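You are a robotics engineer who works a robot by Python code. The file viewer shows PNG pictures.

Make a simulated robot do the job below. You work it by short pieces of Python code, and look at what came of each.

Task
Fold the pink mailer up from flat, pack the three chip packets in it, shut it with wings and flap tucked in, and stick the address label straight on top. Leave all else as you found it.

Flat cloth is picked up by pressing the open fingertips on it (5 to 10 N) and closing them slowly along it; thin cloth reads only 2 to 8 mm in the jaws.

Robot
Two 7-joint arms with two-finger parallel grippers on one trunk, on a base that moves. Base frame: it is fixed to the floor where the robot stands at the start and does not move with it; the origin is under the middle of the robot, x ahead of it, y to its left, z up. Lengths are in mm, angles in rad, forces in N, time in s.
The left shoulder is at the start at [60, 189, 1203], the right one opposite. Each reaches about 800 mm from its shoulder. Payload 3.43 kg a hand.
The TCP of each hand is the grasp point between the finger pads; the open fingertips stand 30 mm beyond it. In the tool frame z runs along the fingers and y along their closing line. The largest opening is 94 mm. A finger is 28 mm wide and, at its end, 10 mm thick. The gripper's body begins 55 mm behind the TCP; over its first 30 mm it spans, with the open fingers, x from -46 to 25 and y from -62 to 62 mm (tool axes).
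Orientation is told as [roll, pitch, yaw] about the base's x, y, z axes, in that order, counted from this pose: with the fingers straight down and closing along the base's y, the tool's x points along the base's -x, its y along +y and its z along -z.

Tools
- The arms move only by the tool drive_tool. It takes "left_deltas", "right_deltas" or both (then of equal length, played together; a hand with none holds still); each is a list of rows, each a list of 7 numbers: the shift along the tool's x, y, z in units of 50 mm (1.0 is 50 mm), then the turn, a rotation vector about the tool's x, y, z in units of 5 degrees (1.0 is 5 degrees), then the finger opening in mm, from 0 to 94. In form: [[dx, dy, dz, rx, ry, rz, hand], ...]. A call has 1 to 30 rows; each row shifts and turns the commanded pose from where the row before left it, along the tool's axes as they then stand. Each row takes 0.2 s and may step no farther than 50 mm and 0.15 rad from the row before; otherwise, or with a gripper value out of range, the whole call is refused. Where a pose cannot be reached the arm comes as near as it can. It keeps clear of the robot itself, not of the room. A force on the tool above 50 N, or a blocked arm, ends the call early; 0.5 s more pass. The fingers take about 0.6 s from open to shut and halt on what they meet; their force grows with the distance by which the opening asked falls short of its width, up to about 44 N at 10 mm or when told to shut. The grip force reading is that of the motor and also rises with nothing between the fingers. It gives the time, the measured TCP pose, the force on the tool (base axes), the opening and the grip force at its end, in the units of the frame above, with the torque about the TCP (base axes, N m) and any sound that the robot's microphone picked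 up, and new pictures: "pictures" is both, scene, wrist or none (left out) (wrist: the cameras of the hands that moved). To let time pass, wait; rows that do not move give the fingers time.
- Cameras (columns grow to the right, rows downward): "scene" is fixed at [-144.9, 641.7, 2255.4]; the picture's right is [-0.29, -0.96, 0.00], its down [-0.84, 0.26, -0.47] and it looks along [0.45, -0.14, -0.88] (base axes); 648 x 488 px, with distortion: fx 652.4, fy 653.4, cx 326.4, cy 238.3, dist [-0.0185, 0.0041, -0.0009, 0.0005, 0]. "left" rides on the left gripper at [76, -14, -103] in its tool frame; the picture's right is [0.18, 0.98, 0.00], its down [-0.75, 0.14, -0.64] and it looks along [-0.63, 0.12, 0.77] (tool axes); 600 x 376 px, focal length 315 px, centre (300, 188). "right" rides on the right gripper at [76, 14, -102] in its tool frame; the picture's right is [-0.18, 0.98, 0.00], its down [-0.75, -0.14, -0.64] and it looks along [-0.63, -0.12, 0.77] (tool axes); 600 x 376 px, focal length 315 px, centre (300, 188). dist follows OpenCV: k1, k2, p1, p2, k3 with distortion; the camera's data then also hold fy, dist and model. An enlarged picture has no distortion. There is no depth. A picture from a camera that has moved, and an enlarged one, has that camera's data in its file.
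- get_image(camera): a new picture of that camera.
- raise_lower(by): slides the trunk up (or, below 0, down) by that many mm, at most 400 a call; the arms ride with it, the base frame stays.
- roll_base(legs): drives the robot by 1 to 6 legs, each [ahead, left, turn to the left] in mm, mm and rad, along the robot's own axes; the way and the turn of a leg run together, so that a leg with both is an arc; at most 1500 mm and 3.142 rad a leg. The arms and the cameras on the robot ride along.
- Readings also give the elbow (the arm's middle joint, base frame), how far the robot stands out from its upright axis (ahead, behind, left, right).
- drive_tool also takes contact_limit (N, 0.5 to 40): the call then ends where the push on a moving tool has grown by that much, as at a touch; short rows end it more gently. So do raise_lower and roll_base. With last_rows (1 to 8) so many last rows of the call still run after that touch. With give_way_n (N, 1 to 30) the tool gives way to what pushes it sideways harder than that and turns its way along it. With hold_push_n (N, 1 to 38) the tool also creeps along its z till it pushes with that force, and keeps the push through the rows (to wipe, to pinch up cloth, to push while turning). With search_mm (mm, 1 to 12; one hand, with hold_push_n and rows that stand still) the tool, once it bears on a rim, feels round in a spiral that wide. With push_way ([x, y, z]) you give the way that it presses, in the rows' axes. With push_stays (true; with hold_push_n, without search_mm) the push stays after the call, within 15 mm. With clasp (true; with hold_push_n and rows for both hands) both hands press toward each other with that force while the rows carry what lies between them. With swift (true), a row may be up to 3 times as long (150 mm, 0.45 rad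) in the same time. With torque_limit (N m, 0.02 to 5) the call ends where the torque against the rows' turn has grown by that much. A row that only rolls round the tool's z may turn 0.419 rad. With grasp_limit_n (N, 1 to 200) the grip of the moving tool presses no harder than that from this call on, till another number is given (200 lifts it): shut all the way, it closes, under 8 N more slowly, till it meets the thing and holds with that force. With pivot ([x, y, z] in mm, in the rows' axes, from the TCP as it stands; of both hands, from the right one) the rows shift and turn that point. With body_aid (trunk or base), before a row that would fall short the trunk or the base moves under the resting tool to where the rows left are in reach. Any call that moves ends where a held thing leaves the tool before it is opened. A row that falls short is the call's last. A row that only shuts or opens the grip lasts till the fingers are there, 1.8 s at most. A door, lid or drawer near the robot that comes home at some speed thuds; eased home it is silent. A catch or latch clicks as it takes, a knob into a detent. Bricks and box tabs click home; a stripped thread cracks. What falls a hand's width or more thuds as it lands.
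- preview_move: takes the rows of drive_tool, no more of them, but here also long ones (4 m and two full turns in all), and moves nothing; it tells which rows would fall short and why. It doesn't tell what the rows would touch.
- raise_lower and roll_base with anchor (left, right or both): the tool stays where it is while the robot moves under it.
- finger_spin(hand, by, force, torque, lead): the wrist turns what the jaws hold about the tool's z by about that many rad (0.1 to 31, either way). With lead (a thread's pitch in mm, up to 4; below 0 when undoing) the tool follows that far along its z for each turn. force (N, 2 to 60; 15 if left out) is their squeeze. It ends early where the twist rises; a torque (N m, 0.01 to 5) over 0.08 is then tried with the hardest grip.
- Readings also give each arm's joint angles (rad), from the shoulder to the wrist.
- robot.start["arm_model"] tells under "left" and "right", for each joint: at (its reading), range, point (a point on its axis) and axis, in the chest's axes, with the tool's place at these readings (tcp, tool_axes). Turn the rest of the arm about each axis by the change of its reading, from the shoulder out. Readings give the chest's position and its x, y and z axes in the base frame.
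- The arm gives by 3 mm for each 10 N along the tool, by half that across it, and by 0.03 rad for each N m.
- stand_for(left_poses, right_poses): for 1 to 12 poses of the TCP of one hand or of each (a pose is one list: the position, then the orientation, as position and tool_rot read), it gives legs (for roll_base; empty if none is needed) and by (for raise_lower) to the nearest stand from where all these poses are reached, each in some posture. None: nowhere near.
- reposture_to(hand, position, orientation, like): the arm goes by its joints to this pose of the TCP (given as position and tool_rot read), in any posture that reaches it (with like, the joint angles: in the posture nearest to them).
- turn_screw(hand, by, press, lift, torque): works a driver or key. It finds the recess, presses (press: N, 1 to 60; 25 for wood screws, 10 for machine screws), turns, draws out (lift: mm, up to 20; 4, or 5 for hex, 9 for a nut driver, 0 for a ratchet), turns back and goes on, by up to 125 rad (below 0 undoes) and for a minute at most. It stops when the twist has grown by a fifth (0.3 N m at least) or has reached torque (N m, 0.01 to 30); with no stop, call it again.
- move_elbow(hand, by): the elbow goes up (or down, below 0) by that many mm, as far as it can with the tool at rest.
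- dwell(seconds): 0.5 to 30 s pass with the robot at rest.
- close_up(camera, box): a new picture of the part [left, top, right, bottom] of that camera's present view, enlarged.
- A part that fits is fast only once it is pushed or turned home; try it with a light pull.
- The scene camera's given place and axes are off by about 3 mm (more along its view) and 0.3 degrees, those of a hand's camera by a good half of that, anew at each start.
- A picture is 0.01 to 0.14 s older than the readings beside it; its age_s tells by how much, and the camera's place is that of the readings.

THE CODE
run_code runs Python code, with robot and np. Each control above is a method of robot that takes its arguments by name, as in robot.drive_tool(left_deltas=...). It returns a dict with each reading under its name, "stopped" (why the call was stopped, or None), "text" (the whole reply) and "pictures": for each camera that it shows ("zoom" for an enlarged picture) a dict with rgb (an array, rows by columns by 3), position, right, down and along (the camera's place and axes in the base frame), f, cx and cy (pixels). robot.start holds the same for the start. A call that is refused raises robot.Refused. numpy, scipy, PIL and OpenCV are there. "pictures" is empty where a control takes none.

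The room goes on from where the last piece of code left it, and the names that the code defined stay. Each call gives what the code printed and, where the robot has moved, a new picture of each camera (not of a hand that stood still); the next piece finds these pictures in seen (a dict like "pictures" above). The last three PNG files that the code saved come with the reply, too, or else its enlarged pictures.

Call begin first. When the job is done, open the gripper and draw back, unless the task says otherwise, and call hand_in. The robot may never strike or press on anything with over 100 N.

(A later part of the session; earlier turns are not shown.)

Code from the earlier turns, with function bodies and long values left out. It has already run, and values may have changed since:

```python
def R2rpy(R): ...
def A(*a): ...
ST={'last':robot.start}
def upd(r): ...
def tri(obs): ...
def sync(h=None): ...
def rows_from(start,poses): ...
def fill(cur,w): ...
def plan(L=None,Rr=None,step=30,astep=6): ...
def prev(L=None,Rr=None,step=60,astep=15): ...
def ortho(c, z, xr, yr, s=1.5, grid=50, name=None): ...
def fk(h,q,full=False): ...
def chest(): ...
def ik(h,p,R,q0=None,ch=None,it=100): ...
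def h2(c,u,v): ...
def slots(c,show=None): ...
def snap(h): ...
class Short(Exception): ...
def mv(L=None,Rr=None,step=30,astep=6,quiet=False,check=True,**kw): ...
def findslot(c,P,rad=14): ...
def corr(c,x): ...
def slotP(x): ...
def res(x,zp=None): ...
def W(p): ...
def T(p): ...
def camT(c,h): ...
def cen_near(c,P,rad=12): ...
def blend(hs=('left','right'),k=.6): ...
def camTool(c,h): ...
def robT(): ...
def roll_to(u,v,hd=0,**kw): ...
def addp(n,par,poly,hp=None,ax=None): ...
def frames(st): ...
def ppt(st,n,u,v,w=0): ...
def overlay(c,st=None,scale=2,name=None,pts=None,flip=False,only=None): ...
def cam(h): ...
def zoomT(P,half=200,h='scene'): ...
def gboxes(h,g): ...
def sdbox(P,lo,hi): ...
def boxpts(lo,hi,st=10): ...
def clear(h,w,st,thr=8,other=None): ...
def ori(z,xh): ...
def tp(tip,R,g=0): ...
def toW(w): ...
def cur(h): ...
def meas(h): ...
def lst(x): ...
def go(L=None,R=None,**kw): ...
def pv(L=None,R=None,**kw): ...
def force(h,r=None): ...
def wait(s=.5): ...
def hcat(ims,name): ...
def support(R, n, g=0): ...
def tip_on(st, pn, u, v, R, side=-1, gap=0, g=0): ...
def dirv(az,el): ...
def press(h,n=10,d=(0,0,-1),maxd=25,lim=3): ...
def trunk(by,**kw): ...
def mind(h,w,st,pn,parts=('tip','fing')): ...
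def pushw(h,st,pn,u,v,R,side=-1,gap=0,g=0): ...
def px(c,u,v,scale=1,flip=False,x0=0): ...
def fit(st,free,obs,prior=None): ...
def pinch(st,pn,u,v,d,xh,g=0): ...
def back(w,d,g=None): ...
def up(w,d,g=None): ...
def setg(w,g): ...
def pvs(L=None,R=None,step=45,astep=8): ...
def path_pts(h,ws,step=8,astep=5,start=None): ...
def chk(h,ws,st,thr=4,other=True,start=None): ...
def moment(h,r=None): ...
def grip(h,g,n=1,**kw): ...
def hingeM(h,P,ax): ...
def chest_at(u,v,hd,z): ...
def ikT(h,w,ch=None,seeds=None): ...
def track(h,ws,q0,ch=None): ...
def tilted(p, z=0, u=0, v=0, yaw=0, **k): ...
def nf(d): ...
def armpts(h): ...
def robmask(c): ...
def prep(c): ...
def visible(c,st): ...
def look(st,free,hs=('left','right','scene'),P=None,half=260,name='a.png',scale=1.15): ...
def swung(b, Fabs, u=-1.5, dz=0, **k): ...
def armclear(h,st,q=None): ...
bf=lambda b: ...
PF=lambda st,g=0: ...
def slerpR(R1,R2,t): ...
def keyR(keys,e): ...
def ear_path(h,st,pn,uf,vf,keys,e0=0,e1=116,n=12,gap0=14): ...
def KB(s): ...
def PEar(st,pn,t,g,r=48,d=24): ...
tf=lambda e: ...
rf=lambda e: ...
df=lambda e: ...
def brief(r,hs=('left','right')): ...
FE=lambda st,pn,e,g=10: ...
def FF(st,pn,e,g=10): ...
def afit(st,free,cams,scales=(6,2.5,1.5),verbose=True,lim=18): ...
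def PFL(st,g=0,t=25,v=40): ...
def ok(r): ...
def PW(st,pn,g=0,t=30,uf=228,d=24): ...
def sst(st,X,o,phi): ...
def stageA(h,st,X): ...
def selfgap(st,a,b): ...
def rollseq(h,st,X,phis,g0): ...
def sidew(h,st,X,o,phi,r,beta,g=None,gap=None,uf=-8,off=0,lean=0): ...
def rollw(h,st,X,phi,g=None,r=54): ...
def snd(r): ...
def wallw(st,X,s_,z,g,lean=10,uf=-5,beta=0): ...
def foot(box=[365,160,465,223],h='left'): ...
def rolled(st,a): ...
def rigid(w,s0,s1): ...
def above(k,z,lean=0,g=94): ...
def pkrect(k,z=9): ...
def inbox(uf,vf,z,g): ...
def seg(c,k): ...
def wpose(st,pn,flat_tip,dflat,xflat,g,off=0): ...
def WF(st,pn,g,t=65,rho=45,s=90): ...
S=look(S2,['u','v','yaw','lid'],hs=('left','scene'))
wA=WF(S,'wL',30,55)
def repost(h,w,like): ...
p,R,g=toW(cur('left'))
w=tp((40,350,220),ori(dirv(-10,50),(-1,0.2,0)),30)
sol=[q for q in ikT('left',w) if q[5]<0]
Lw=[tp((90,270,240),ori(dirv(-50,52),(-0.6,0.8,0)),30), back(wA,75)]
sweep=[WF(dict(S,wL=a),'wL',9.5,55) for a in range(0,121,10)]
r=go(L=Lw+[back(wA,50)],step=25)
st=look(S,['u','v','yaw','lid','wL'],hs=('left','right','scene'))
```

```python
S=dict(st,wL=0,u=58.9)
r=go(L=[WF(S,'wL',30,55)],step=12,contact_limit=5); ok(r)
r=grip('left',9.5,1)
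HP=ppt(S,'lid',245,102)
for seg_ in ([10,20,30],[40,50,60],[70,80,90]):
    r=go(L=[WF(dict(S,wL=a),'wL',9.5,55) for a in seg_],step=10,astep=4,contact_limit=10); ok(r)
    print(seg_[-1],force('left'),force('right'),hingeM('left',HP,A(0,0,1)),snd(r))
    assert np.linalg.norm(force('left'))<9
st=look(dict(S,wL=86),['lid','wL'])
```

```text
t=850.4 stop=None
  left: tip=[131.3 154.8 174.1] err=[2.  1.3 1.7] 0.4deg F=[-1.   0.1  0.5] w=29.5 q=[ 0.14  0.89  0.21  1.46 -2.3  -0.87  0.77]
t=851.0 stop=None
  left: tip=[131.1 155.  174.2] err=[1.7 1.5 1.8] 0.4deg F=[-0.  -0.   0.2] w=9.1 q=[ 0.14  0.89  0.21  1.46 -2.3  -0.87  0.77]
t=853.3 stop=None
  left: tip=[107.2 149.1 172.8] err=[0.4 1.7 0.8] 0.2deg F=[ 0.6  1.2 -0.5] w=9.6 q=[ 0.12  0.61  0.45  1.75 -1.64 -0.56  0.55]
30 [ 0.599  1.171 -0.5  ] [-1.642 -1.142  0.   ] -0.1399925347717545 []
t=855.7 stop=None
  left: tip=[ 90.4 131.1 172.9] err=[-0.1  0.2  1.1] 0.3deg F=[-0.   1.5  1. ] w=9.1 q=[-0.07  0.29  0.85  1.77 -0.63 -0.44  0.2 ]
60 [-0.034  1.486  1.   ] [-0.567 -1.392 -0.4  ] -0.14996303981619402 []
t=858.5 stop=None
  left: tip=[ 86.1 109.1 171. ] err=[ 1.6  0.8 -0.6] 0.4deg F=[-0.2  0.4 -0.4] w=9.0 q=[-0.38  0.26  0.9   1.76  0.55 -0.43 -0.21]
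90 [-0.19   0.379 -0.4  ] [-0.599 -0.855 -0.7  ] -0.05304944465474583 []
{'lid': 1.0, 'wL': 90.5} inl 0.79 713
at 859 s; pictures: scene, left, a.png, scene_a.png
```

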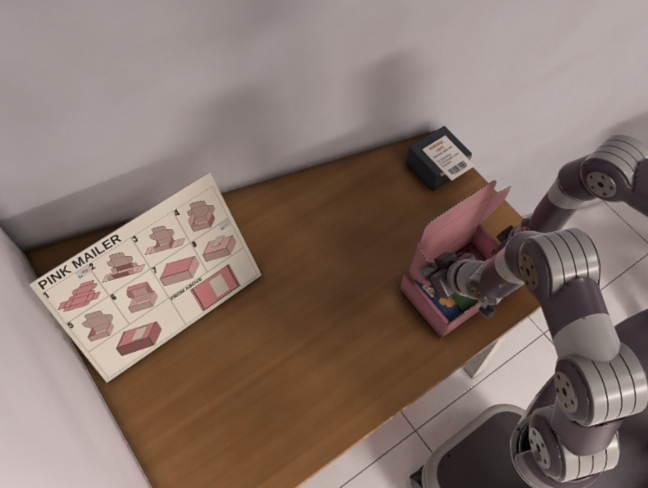

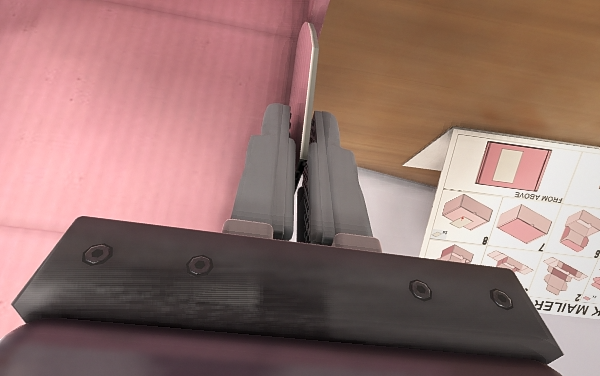

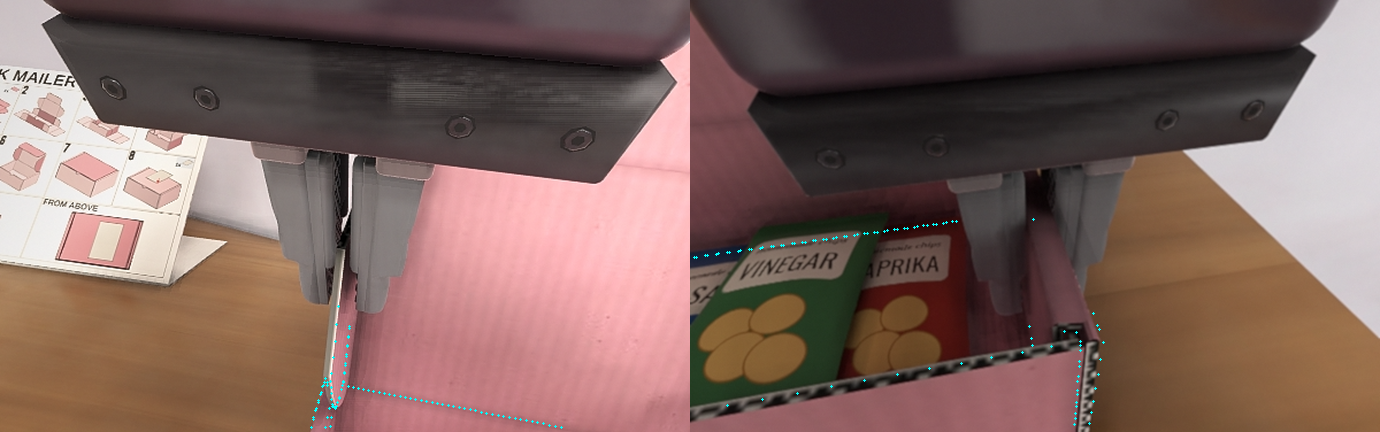

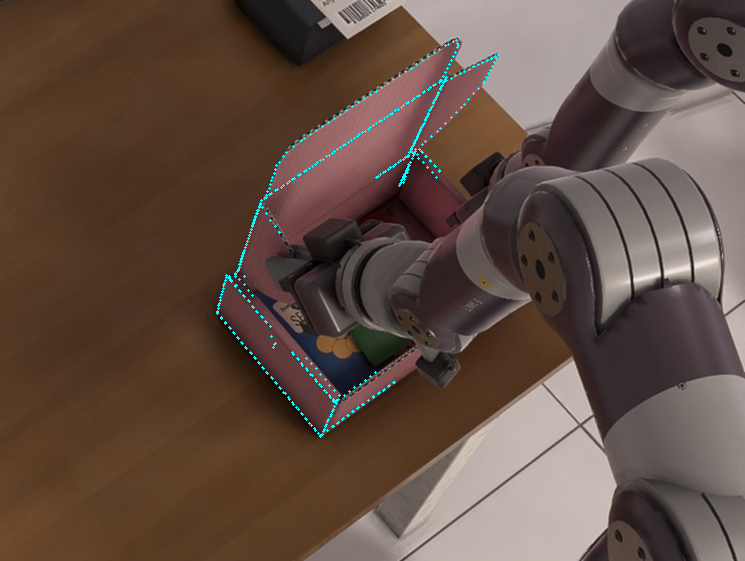

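```python
def wsweep(h,pn,angs,g=9.5,t=55):
    ws=[WF(dict(S,**{pn:a}),pn,g,t) for a in angs]
    r=go(**{h[0].upper():ws},step=10,astep=4,contact_limit=10); ok(r); return r
r=wsweep('left','wL',[100,110,118]); print(force('left'),force('right'))
wait(18)
r=wsweep('left','wL',[110,100,90])
r=grip('left',34,1)
st=look(dict(S,wL=90),['lid','wL'])
```

```text
t=860.6 stop=None
  left: tip=[ 90.4  87.7 170.7] err=[ 0.4  0.4 -1.2] 0.6deg F=[-0.3  1.8 -0.1] w=9.1 q=[-0.59  0.56  0.53  1.76  1.48 -0.55 -0.49]
[-0.256  1.77  -0.1  ] [ 0.858 -2.18  -0.6  ]
t=880.6 stop=None
  left: tip=[ 84.6 108.6 171. ] err=[ 0.2  0.3 -0.6] 0.1deg F=[-0.1 -0.8 -0.4] w=8.9 q=[-0.38  0.27  0.88  1.76  0.56 -0.43 -0.21]
t=881.2 stop=None
  left: tip=[ 85.3 109.6 171.7] err=[0.8 1.3 0.1] 0.3deg F=[-0.3  0.  -0.5] w=33.9 q=[-0.38  0.26  0.89  1.76  0.54 -0.43 -0.19]
{'lid': -0.1, 'wL': 92.8} inl 0.79 752
at 881 s; pictures: scene, left, a.png, scene_a.png
```

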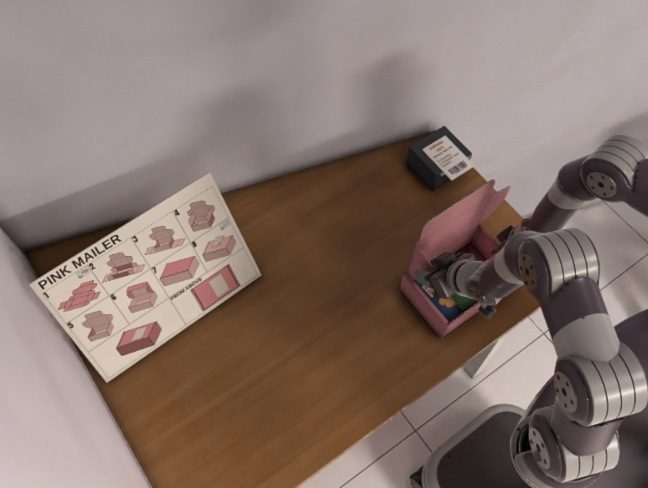

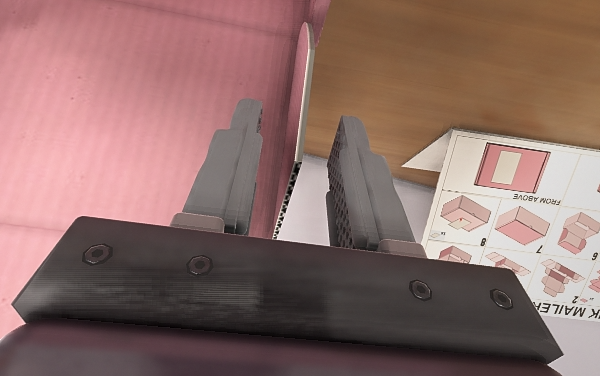

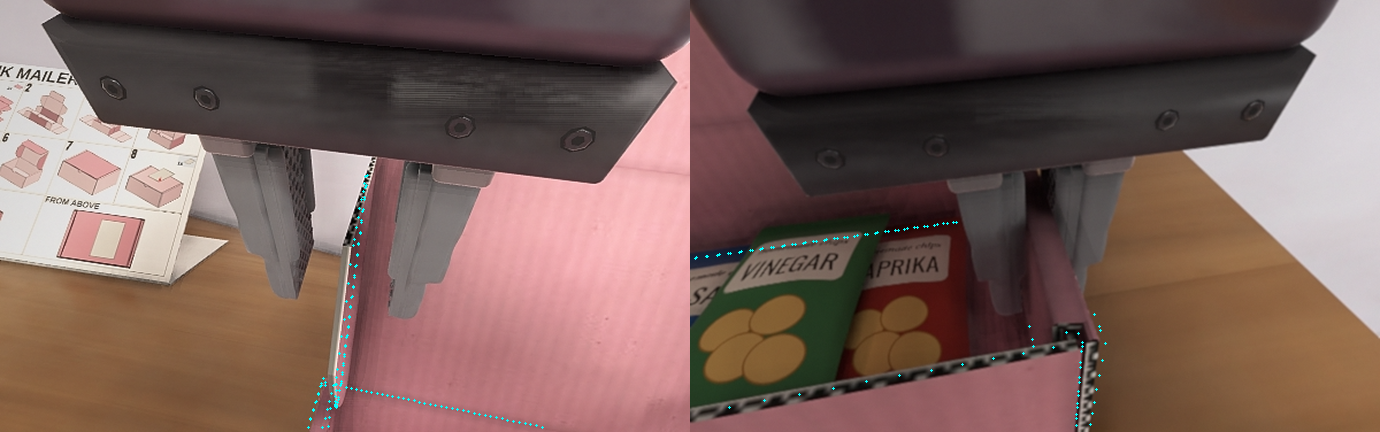

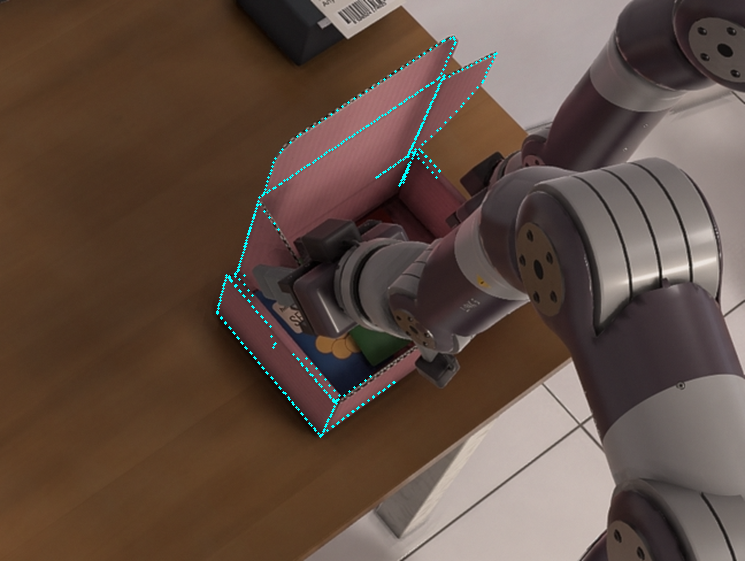

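```python
S['wL']=92.0
w0=WF(dict(S,wL=90),'wL',34,55)
wl=wallw(S,'L',109.5,38,28,22,-30,0)
print(wl, clear('left',wl,S,thr=15,other=cur('right')))
Lw=[back(w0,70), back(wl,80)]
print(pvs(L=Lw+[wl]),chk('left',Lw+[wl],S))
```

```text
(array([ 17.28 , 115.555,  65.816]), array([[-0.927, -0.003,  0.375],
       [-0.003,  1.   ,  0.001],
       [-0.375, -0.   , -0.927]]), 28) {'fing+:F': 14.2, 'fing-:F': 8.0, 'tip+:eFL': 11.4, 'fing+:eFL': 11.2, 'tip-:eFL': 13.1, 'fing-:eFL': 13.3, 'tip+:oL': 8.7, 'fing+:oL': 8.8, 'tip+:sL': 14.4, 'fing+:sL': 8.9, 'tip-:sL': 14.4, 'fing-:sL': 9.1, 'tip-:iL': 9.1, 'fing-:iL': 9.1}
ok {}
at 881 s; pictures: scene
```

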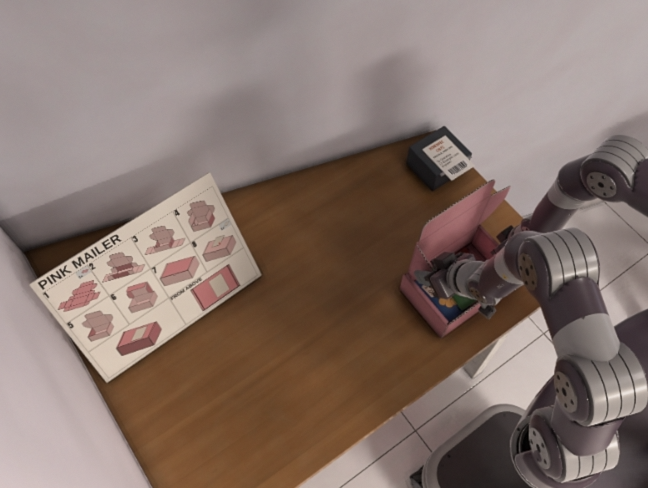

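```python
wl=wallw(S,'L',109.5,38,28,22,-25,0)
print(clear('left',wl,S,thr=15,other=cur('right')))
Lw=[back(w0,70), back(wl,75)]
print(chk('left',Lw+[wl],S,thr=7))
r=go(L=Lw,step=18,contact_limit=6); ok(r); blend(('left',))
st=look(S,['u','v','yaw','lid','wL'])
```

```text
{'fing-:F': 12.6, 'tip+:eFL': 11.5, 'fing+:eFL': 11.3, 'tip-:eFL': 13.0, 'fing-:eFL': 13.2, 'tip+:oL': 8.7, 'fing+:oL': 8.8, 'tip+:sL': 14.4, 'fing+:sL': 8.9, 'tip-:sL': 14.5, 'fing-:sL': 9.1, 'tip-:iL': 9.1, 'fing-:iL': 9.1}
{}
t=889.3 stop=None
  left: tip=[  7.  116.2 107.6] err=[1.6 0.6 0. ] 0.3deg F=[-0.9 -0.3 -0.4] w=27.7 q=[-0.4   0.32  0.98  1.77  0.48 -0.32 -0.09]
{'u': 59.6, 'v': 5.8, 'yaw': -0.2, 'lid': 0.3, 'wL': 88.2} inl 0.73 971
at 889 s; pictures: scene, left, a.png, scene_a.png
```

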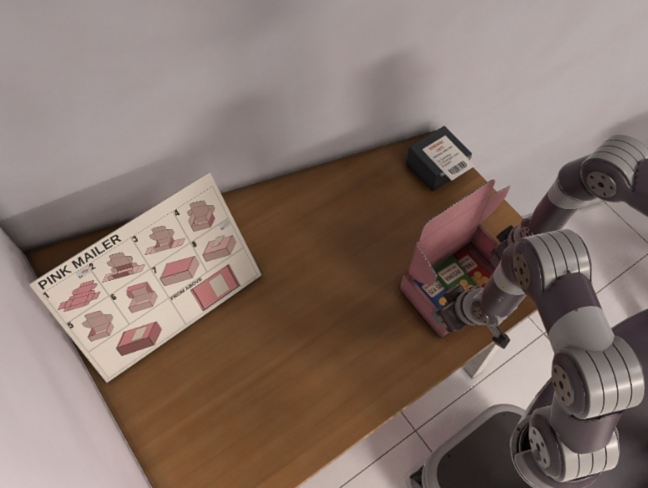

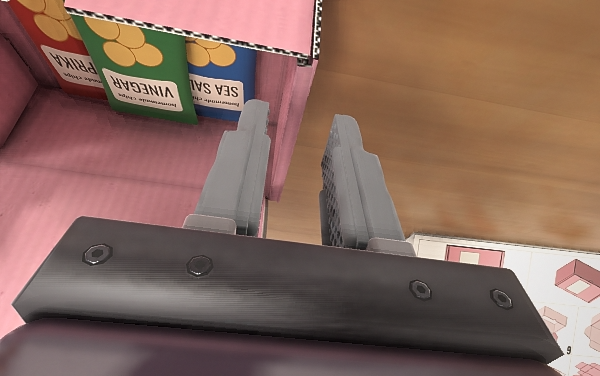

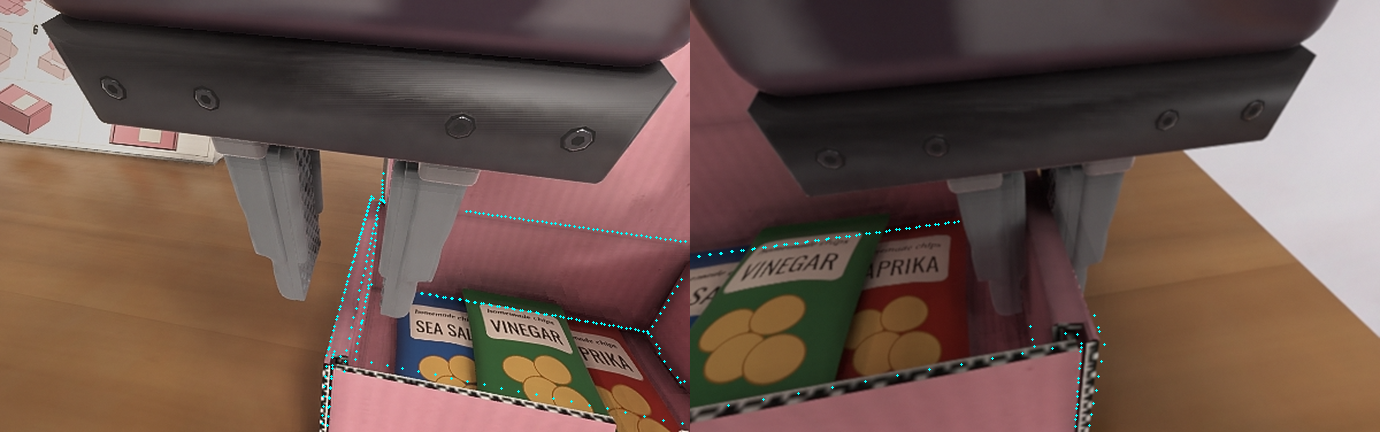

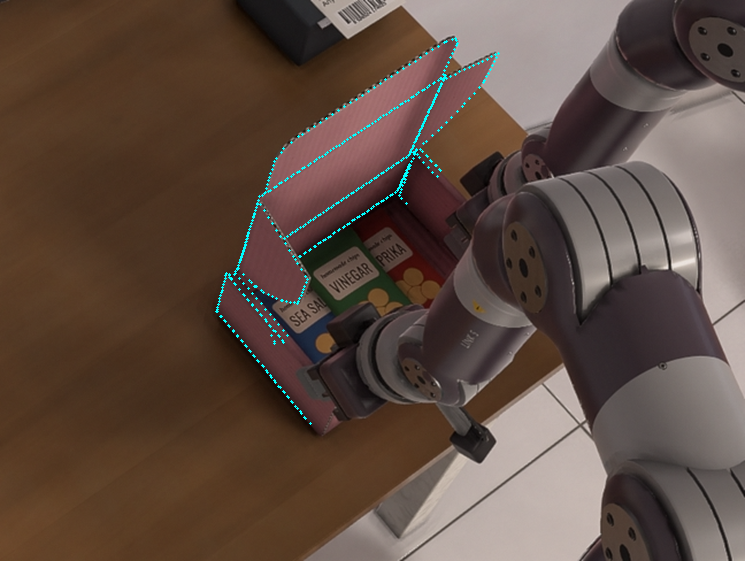

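```python
S.update(u=59.3,v=6.0,yaw=0.0,wL=90.5,lid=0)
wl=wallw(S,'L',109.5,38,28,22,-25,0)
r=go(L=[wl],step=12,contact_limit=6); ok(r)
r=grip('right',28,1)
r=grip('left',0,1,grasp_limit_n=26); print(force('left'))
wr=cur('right')
r=go(R=[back(wr,80,28)],step=14,contact_limit=6); ok(r)
wA=WF(S,'wR',30,55)
Rw=[tp((20,-200,150),ori(dirv(0,62),(-1,0,0)),30),tp((50,-270,210),ori(dirv(15,50),(-1,-0.2,0)),30),tp((95,-260,240),ori(dirv(50,52),(-0.6,-0.8,0)),30), back(wA,75), back(wA,50)]
sweep=[WF(dict(S,wR=a),'wR',9.5,55) for a in range(0,121,10)]
print(pvs(R=Rw+[wA]+sweep),chk('right',Rw+[wA],S))
for a in (90,120): print(a,clear('right',WF(dict(S,wR=a),'wR',9.5,55),dict(S,wR=a),thr=20,other=cur('left')))
```

```text
t=892.8 stop=None
  left: tip=[ 33.4 116.4  37.7] err=[-0.9  0.9 -0.3] 0.1deg F=[ 0.6  0.1 -0.5] w=27.7 q=[-0.36  0.56  1.03  1.49  0.4  -0.33 -0.06]
t=893.3 stop=None
  right: tip=[  48.4 -105.7   31.8] err=[ 1.2 -0.7 -0.1] 0.4deg F=[ 0.2  0.1 -0. ] w=28.0 q=[-0.16  0.76  0.67  1.63  0.3  -0.13 -0.13]
t=894.5 stop=None
  left: tip=[ 33.6 116.3  38.2] err=[-0.6  0.6  0.2] 0.3deg F=[ 0.  -0.1  0. ] w=13.2 q=[-0.36  0.56  1.02  1.5   0.42 -0.33 -0.07]
[ 0.003 -0.054  0.03 ]
t=898.2 stop=None
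  right: tip=[  31.1 -103.2  110.9] err=[0.5 1.9 0.7] 0.4deg F=[-0.8 -0.2 -0.5] w=28.0 q=[-0.18  0.59  0.48  1.95  0.48 -0.09 -0.3 ]
ok {}
90 {'tip+:wR': 3.2, 'fing+:wR': 3.3, 'tip-:wR': 3.2, 'fing-:wR': 3.2}
120 {'body:flap': 16.1, 'tip+:wR': 3.2, 'fing+:wR': 3.3, 'tip-:wR': 3.2, 'fing-:wR': 3.2}
at 898 s; pictures: scene, right, left
```

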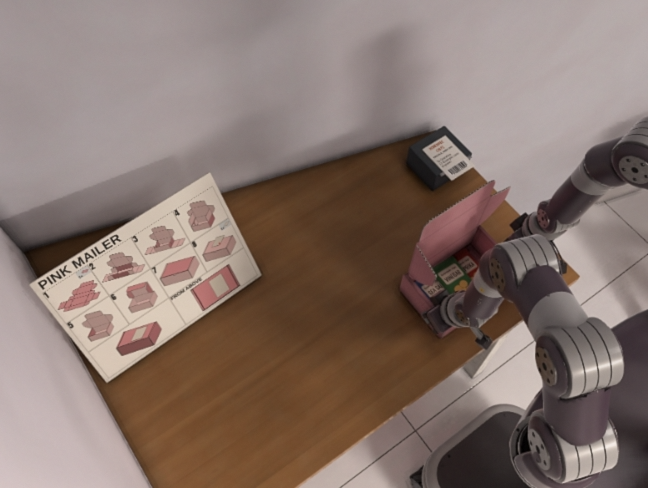

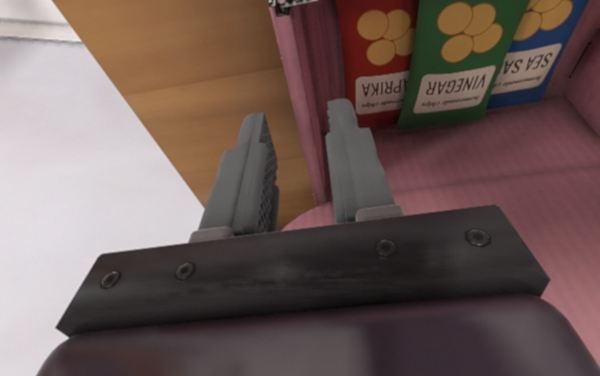

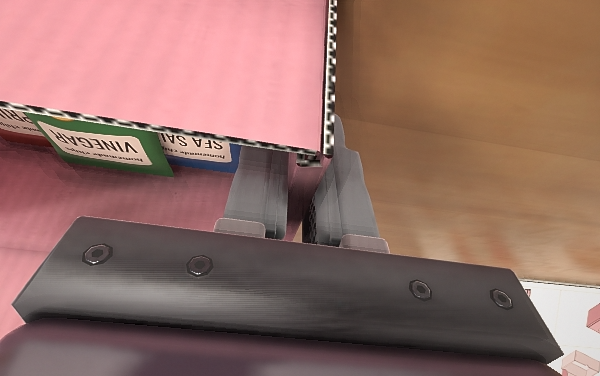

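```python
r=go(R=Rw[:2],step=25,astep=5); ok(r)
assert r['right_joint angles'][5]<0
r=go(R=Rw[2:],step=25,astep=5); ok(r); blend(('right',))
st=look(S,['u','v','yaw','lid','wL','wR'],hs=('right','scene'))
```

```text
t=901.0 stop=None
  right: tip=[  49.4 -270.7  213.3] err=[-0.6 -0.6  3.3] 0.3deg F=[-0.2  0.3  0. ] w=30.0 q=[ 0.58  0.28  0.62  2.07 -1.   -0.59  0.3 ]
t=905.1 stop=None
  right: tip=[ 129.9 -168.6  213.3] err=[ 0.4  1.1 -0.1] 0.3deg F=[-0.2 -0.3  0. ] w=30.0 q=[ 0.31  0.87  0.1   1.47 -2.44 -1.01  0.78]
{'u': 57.3, 'v': 7.0, 'yaw': 0.1, 'lid': -0.3, 'wL': 89.4, 'wR': 0.6} inl 0.82 991
at 905 s; pictures: scene, right, a.png, scene_a.png
```

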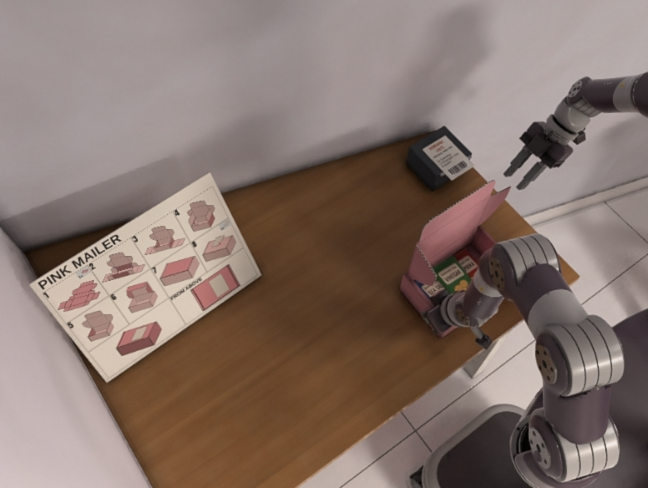

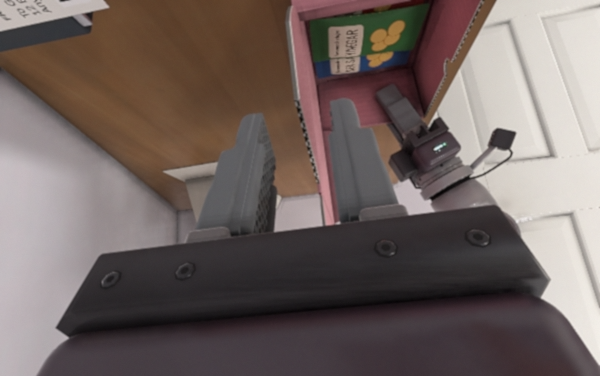

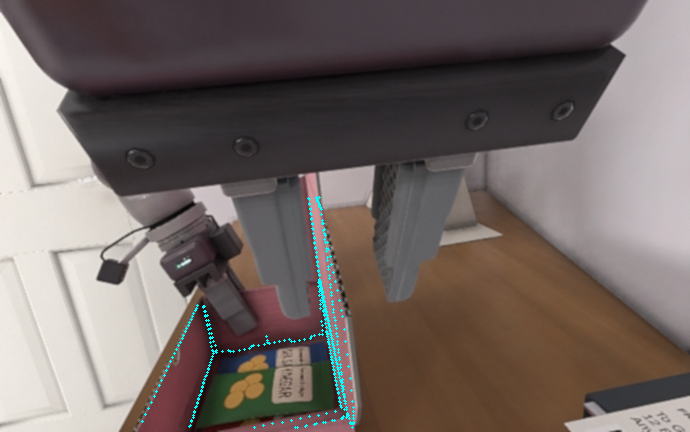

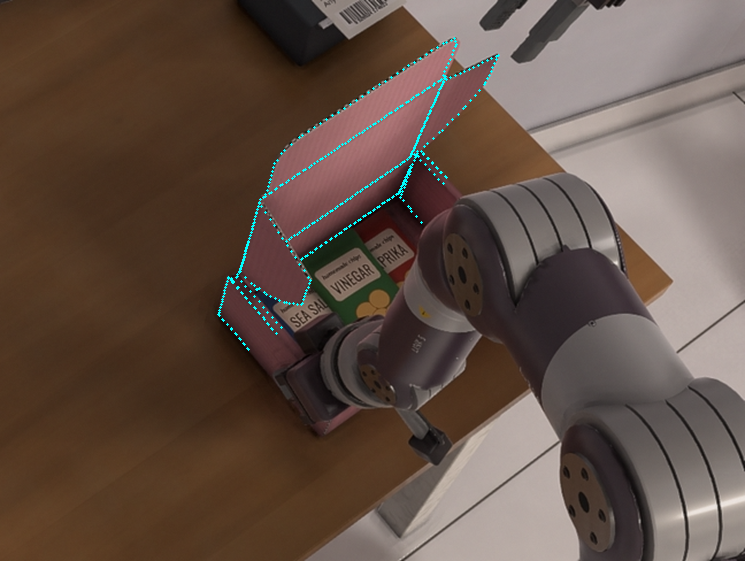

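```python
S.update(u=58.3,v=6.7,yaw=0.1,lid=-0.2,wL=90)
r=go(R=[WF(S,'wR',30,55)],step=12,contact_limit=5); ok(r)
r=grip('right',9.5,1,grasp_limit_n=200)
for seg_ in ([10,20,30],[40,50,60],[70,80,90],[100,110,118]):
    r=wsweep('right','wR',seg_)
    print(seg_[-1],force('right'),force('left'),snd(r))
    assert np.linalg.norm(force('right'))<9
wait(18)
r=wsweep('right','wR',[110,100,90])
r=grip('right',34,1)
st=look(dict(S,wR=90),['lid','wL','wR'],hs=('right','scene'))
```

```text
t=907.6 stop=None
  right: tip=[ 129.2 -140.3  173.9] err=[-0.7 -0.2  1.4] 0.1deg F=[-0.8  0.3  0.3] w=30.0 q=[ 0.26  0.93  0.14  1.47 -2.37 -0.92  0.74]
t=908.1 stop=None
  right: tip=[ 129.5 -140.6  173.8] err=[-0.5 -0.2  1.4] 0.5deg F=[-0.2  0.1 -0. ] w=9.7 q=[ 0.26  0.92  0.15  1.47 -2.37 -0.92  0.73]
t=910.3 stop=None
  right: tip=[ 108.4 -134.6  173.1] err=[ 0.8 -0.3  0.9] 0.5deg F=[-0.1 -2.9  0.1] w=9.6 q=[ 0.25  0.65  0.37  1.79 -1.74 -0.6   0.55]
30 [-0.121 -2.91   0.1  ] [-0.066  1.391 -0.3  ] []
t=912.6 stop=None
  right: tip=[  91.6 -116.1  171.7] err=[ 0.7  1.6 -0.3] 0.3deg F=[ 0.2 -1.9  0. ] w=9.8 q=[ 0.09  0.36  0.73  1.87 -0.78 -0.48  0.21]
60 [ 0.225 -1.865  0.   ] [-1.016  2.338  0.1  ] []
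t=915.5 stop=None
  right: tip=[ 85.6 -95.  173. ] err=[0.7 0.3 1.1] 0.4deg F=[ 1.2 -0.3  1. ] w=9.7 q=[-0.23  0.26  0.86  1.85  0.33 -0.46 -0.11]
90 [ 1.171 -0.282  1.   ] [-0.319  1.581 -0.3  ] []
t=917.5 stop=None
  right: tip=[ 89.1 -72.6 172.5] err=[-1.   1.5  0.5] 0.2deg F=[-0.4 -2.3 -0.2] w=9.8 q=[-0.47  0.5   0.55  1.85  1.29 -0.52 -0.38]
118 [-0.438 -2.278 -0.2  ] [-0.13   1.834  0.1  ] []
t=937.5 stop=None
  right: tip=[ 83.6 -95.  171.7] err=[-1.3  0.2 -0.2] 0.3deg F=[-0.3  0.9 -0.8] w=9.3 q=[-0.23  0.25  0.87  1.85  0.32 -0.46 -0.09]
t=938.1 stop=None
  right: tip=[ 83.9 -94.6 171.9] err=[-1.   0.6  0. ] 0.3deg F=[-0.3 -0.1  0.1] w=34.3 q=[-0.23  0.25  0.86  1.85  0.32 -0.46 -0.09]
{'lid': 0.7, 'wL': 88.0, 'wR': 92.9} inl 0.82 627
at 938 s; pictures: scene, right, a.png, scene_a.png
```

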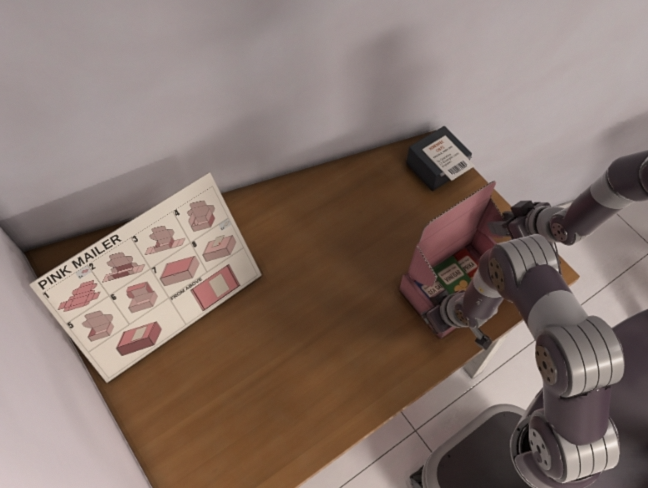

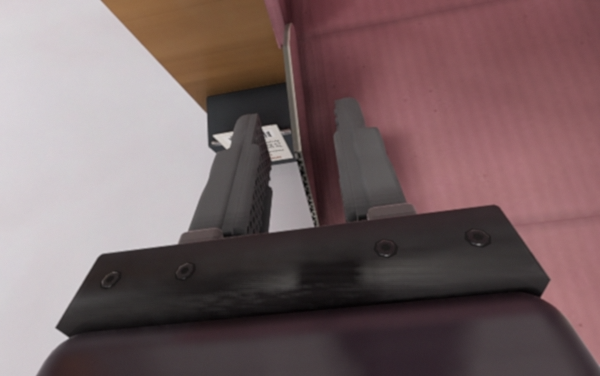

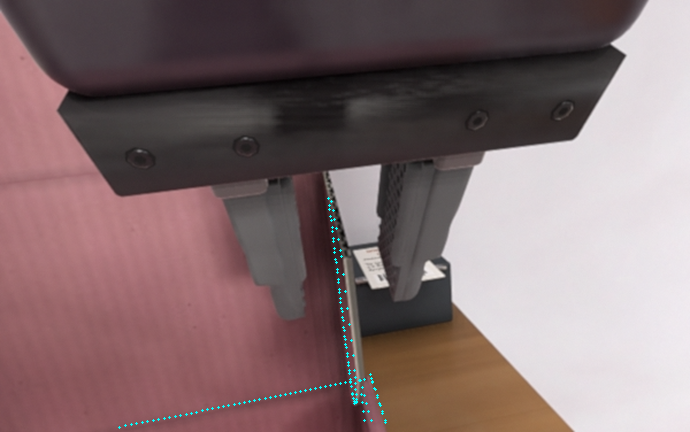

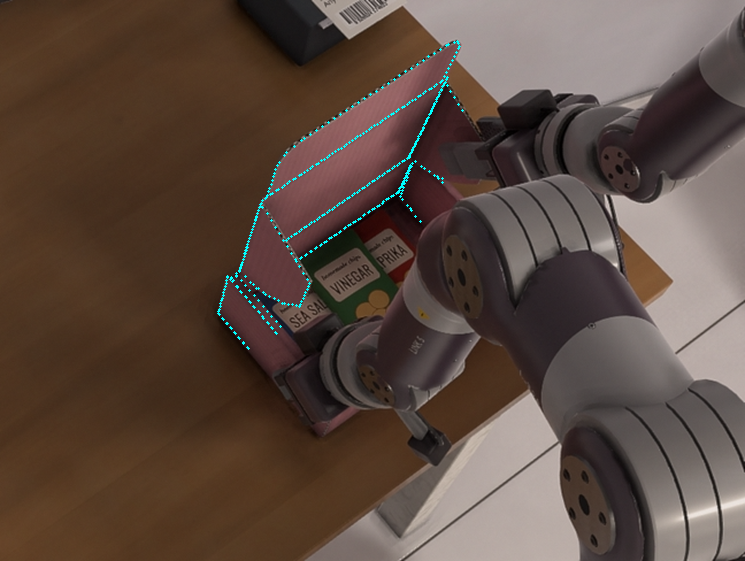

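```python
S.update(wL=89,wR=91)
r=go(R=[back(cur('right'),75)],step=18,contact_limit=6); ok(r); blend(('right',))
def FL(st,g,psi=45,a=48,v=-52,cs=1):
    p=np.radians(psi)
    return wpose(st,'flap',(299+a,v),(-np.cos(p),np.sin(p)),(-cs*np.sin(p),-cs*np.cos(p)),g)
for psi in (35,50,62):
  for cs in (1,-1):
    print('psi',psi,'cs',cs)
    for f_ in (0,40,80,112):
        st=dict(S,flap=f_); w=FL(st,9.5,psi,cs=cs)
        cl={k:v for k,v in clear('right',w,st,thr=10,other=cur('left')).items() if not (k.endswith(':flap') and k[:3] in('tip','fin'))}
        so=[q for q in ikT('right',w)]
        sn=[q for q in so if q[5]<0]
        print('  ',f_,cl,len(so),np.round(sn[0],2) if sn else None)
```

```text
t=941.5 stop=None
  right: tip=[ 39.6 -96.2 233.4] err=[-1.4 -0.9  0.7] 0.3deg F=[-0.1  0.3  0.3] w=34.3 q=[-0.27 -0.    0.78  2.12  0.43 -0.4  -0.17]
psi 35 cs 1
   0 {} 7 [ 0.05  0.69  0.1   1.58 -2.36 -0.95  1.  ]
   40 {} 8 [ 0.07  0.18  0.76  1.87 -1.16 -0.72 -0.59]
   80 {} 6 [ 0.09  0.44  1.13  1.73 -0.69 -1.56 -1.58]
   112 {'fing+:wR': 3.0, 'fing-:wR': 9.2} 6 [ 0.09  0.86  1.39  0.97 -0.75 -1.95 -1.87]
psi 35 cs -1
   0 {} 7 [ 0.05  0.53  0.43  1.36 -2.38 -0.98 -2.1 ]
   40 {} 7 [ 0.07  0.45  0.3   2.16 -1.05 -0.77  2.41]
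   80 {} 5 [ 0.09  0.58  0.94  1.86 -0.7  -1.62  1.51]
   112 {'fing+:wR': 9.2, 'fing-:wR': 3.0} 5 [ 0.09  0.91  1.29  1.07 -0.76 -1.99  1.24]
psi 50 cs 1
   0 {} 5 [ 0.15  0.72  0.25  1.47 -2.14 -1.13  0.77]
   40 {} 6 [ 0.2   0.34  0.76  1.71 -1.46 -0.99 -0.46]
   80 {} 6 [ 0.25  0.51  1.09  1.56 -1.12 -1.47 -1.46]
   112 {'fing+:wR': -7.6, 'fing-:wR': 5.0} 5 [ 0.24  0.92  1.13  1.11 -1.15 -1.83 -1.91]
psi 50 cs -1
   0 {} 2 [ 0.15  0.6   0.51  1.28 -2.16 -1.15 -2.33]
   40 {} 4 [ 0.2   0.67  0.16  2.09 -1.38 -1.01  2.53]
   80 {} 5 [ 0.25  0.72  0.74  1.81 -1.11 -1.52  1.58]
   112 {'fing+:wR': 5.0, 'fing-:wR': -7.6} 5 [ 0.24  1.07  0.82  1.38 -1.18 -1.87  1.14]
psi 62 cs 1
   0 {} 5 [ 0.21  0.78  0.34  1.37 -2.02 -1.29  0.65]
   40 {} 6 [ 0.26  0.49  0.75  1.54 -1.63 -1.2  -0.39]
   80 {} 6 [ 0.31  0.6   1.03  1.39 -1.39 -1.47 -1.31]
   112 {'fing+:wR': -7.9, 'fing-:wR': 5.0} 4 [ 0.3   0.91  1.08  1.03 -1.38 -1.73 -1.81]
psi 62 cs -1
   0 {} 3 [ 0.21  0.69  0.56  1.2  -2.03 -1.31 -2.45]
   40 {} 4 [ 0.26  0.84  0.09  1.98 -1.58 -1.2   2.62]
   80 {} 5 [ 0.31  0.86  0.57  1.74 -1.38 -1.5   1.7 ]
   112 {'fing+:wR': 5.0, 'fing-:wR': -7.9} 5 [ 0.3   1.1   0.68  1.38 -1.4  -1.75  1.21]
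at 942 s; pictures: scene, right
```

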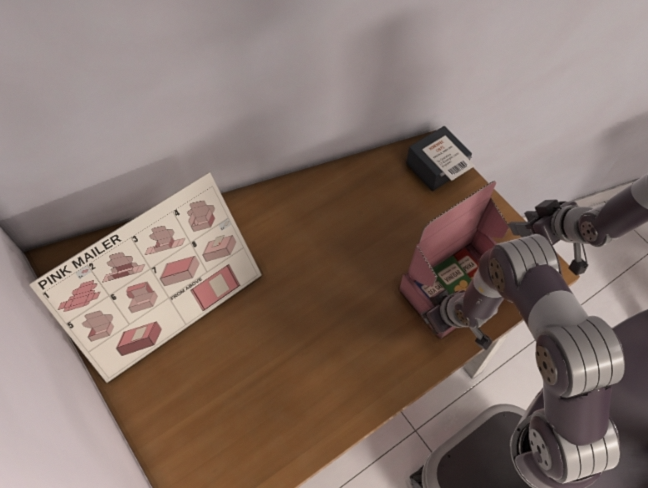

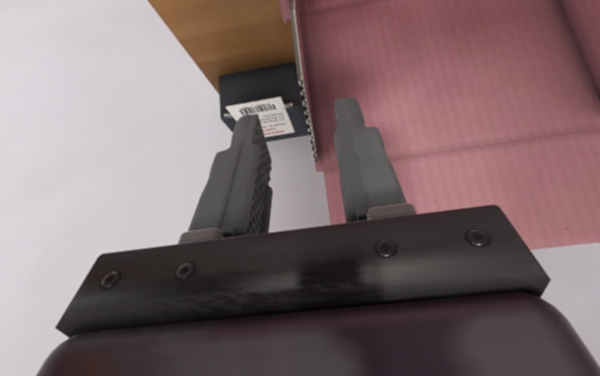

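```python
FLk=dict(psi=45,a=48,v=-25)
for f_ in (0,60,90,104):
    st=dict(S,flap=f_); w=FL(st,9.5,**FLk)
    print(f_,{k:v for k,v in clear('right',w,st,thr=20,other=cur('left')).items() if not (k.endswith(':flap') and k[:3] in('tip','fin'))})
wA=FL(S,30,**FLk)
Rw=[tp((40,-130,290),slerpR(cur('right')[1],wA[1],0.35),30), tp((90,-110,345),slerpR(cur('right')[1],wA[1],0.75),30), back(wA,85), back(wA,62)]
sweep=[FL(dict(S,flap=a),9.5,**FLk) for a in range(0,105,8)]
print(pvs(R=Rw+[wA]+sweep),chk('right',Rw+[wA],S,thr=8))
```

```text
0 {'fbase+:flap': 15.6, 'fbase-:flap': 15.6}
60 {'fbase+:flap': 15.6, 'fbase-:flap': 15.6}
90 {'fbase+:flap': 15.6, 'fbase-:flap': 15.6, 'fbase+:wR': 18.5, 'body:wR': 17.0}
104 {'fbase+:flap': 15.6, 'fbase-:flap': 15.6, 'fing+:wR': 16.0, 'fbase+:wR': 9.7, 'body:wR': 0.8}
ok {}
at 942 s; pictures: scene
```

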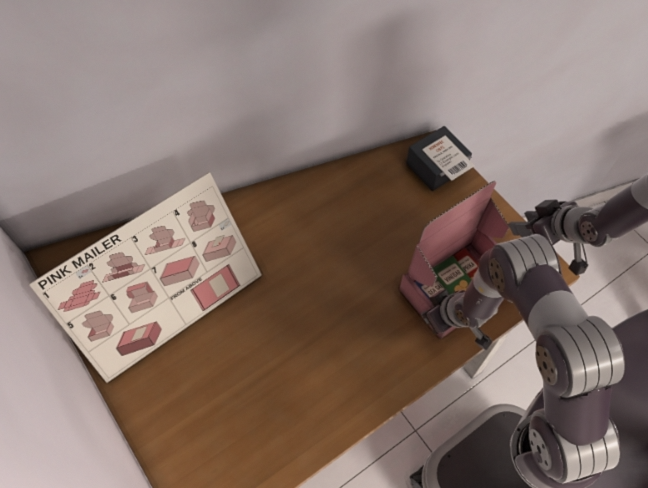

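```python
FLk=dict(psi=38,a=50,v=-25)
for f_ in (90,104):
    st=dict(S,flap=f_); w=FL(st,9.5,**FLk)
    print(f_,{k:v for k,v in clear('right',w,st,thr=20,other=cur('left')).items() if not (k.endswith(':flap') and k[:3] in('tip','fin'))})
wA=FL(S,30,**FLk)
Rw=[tp((40,-130,290),slerpR(cur('right')[1],wA[1],0.35),30), tp((90,-110,345),slerpR(cur('right')[1],wA[1],0.75),30), back(wA,80), back(wA,56)]
sweep=[FL(dict(S,flap=a),9.5,**FLk) for a in range(0,105,8)]
s_=pvs(R=Rw+[wA]+sweep); c_=chk('right',Rw+[wA],S,thr=8); print(s_,c_)
assert s_=='ok' and not c_
r=go(R=Rw,step=22,astep=5); ok(r); blend(('right',))
st=look(S,['u','v','lid','flap','wL','wR'],hs=('right','scene'))
```

```text
90 {}
104 {'body:wR': 11.4}
ok {}
t=946.3 stop=None
  right: tip=[128.5 -50.3 321.5] err=[1.  2.4 1. ] 0.4deg F=[0.4 1.  0.5] w=30.5 q=[ 0.09  0.69 -0.02  1.63 -2.36 -1.06  1.02]
{'u': 58.2, 'v': 7.2, 'lid': 1.5, 'flap': -2.2, 'wL': 88.8, 'wR': 92.9} inl 0.88 621
at 946 s; pictures: scene, right, a.png, scene_a.png
```

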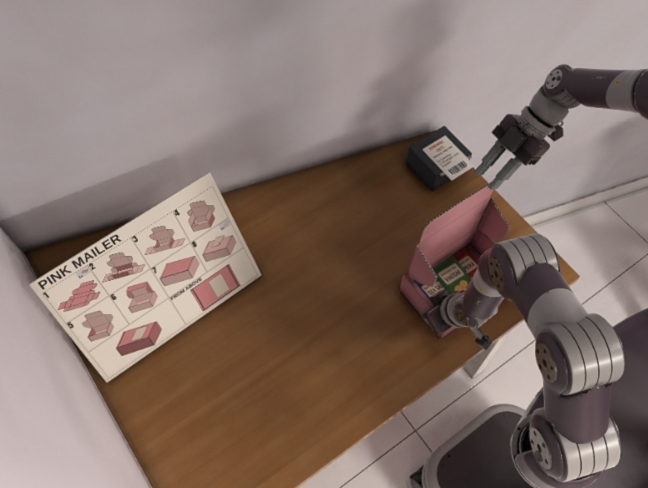

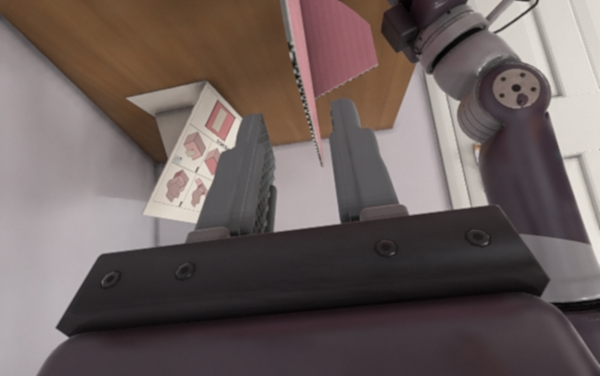

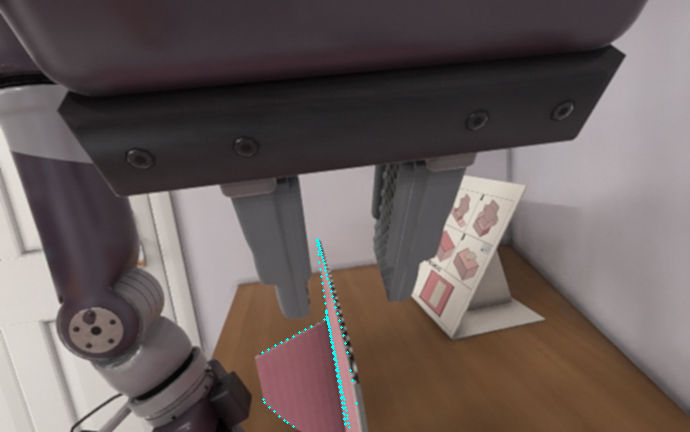

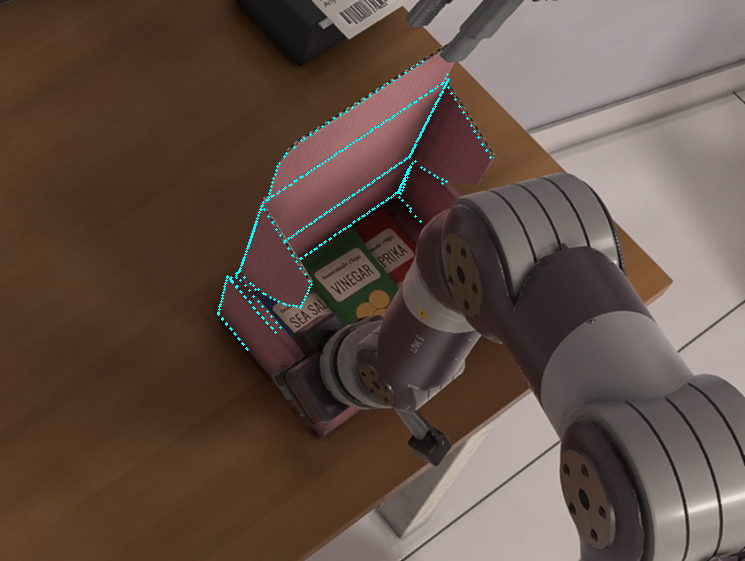

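```python
S.update(v=7.0,lid=0.3)
r=go(R=[FL(S,30,**FLk)],step=12,contact_limit=5); ok(r)
r=grip('right',9.5,1)
def fsweep(angs,g=9.5):
    r=go(R=[FL(dict(S,flap=a),g,**FLk) for a in angs],step=10,astep=4,contact_limit=10); ok(r); return r
for seg_ in ([8,16,24],[32,40,48],[56,64,72],[80,88,96,103]):
    r=fsweep(seg_)
    print(seg_[-1],force('right'),force('left'),snd(r))
    assert np.linalg.norm(force('right'))<8
r=fsweep([95,86,78,70])
r=grip('right',40,1)
st=look(dict(S,flap=70),['lid','flap','wL','wR'],hs=('right','scene'))
```

```text
t=949.1 stop=None
  right: tip=[127.9 -16.9 277.3] err=[1.4 1.  0.9] 0.2deg F=[ 0.3 -1.5 -0.4] w=30.5 q=[ 0.01  0.73  0.04  1.65 -2.26 -0.92  0.94]
t=949.7 stop=None
  right: tip=[126.1 -18.6 275.9] err=[-0.4 -0.7 -0.5] 0.3deg F=[-0.   0.  -0.2] w=8.7 q=[ 0.01  0.73  0.04  1.65 -2.26 -0.92  0.94]
t=951.4 stop=None
  right: tip=[105.6 -18.2 272.7] err=[-0.7 -0.3  1.1] 0.0deg F=[-1.3 -0.1  6.8] w=9.8 q=[ 0.02  0.45  0.3   1.94 -1.58 -0.66  0.  ]
24 [-1.296 -0.097  6.8  ] [ 1.108 -0.472  0.6  ] []
t=953.7 stop=stopped in row 6 (right hand): the held thing left the tool; the commanded pose is now the measured one
  right: tip=[ 89.1 -17.8 260. ] err=[-0.6  0.3  1.1] 0.5deg F=[-0.3 -0.   2.4] w=9.5 q=[ 0.02  0.32  0.67  2.01 -0.87 -0.93 -0.96]
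Traceback (most recent call last):
  File "code139", line 7, in <module>
    r=fsweep(seg_)
  File "code139", line 5, in fsweep
    r=go(R=[FL(dict(S,flap=a),g,**FLk) for a in angs],step=10,astep=4,contact_limit=10); ok(r); return r
                                                                                         ~~^^^
  File "code76", line 2, in ok
    def ok(r): assert not (r['stopped'] or 'out of reach' in r['text']),'stopped'
                      ^^^^^^^^^^^^^^^^^^^^^^^^^^^^^^^^^^^^^^^^^^^^^^^^^
AssertionError: stopped
at 954 s; pictures: scene, right
```

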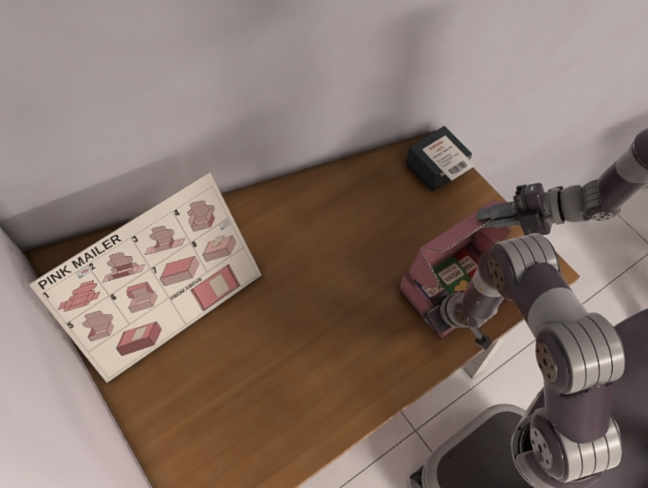

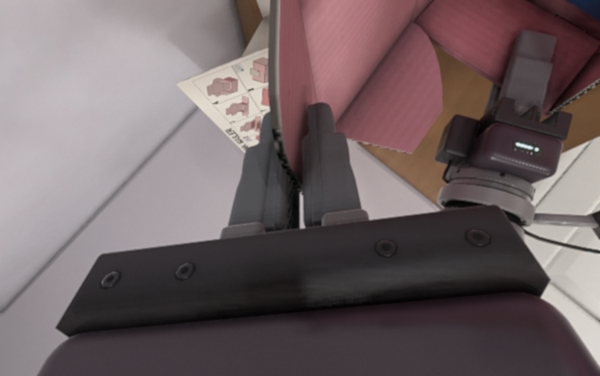

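```python
st=look(dict(S,flap=42,lid=2),['lid','flap','wL','wR'],hs=('right','scene'))
print(force('right'),moment('right'))
```

```text
{'lid': 4.9, 'flap': 35.1, 'wL': 88.7, 'wR': 92.8} inl 0.81 547
[-0.316 -0.001  2.4  ] [-0.105  0.161 -0.01 ]
at 954 s; pictures: a.png, scene_a.png
```

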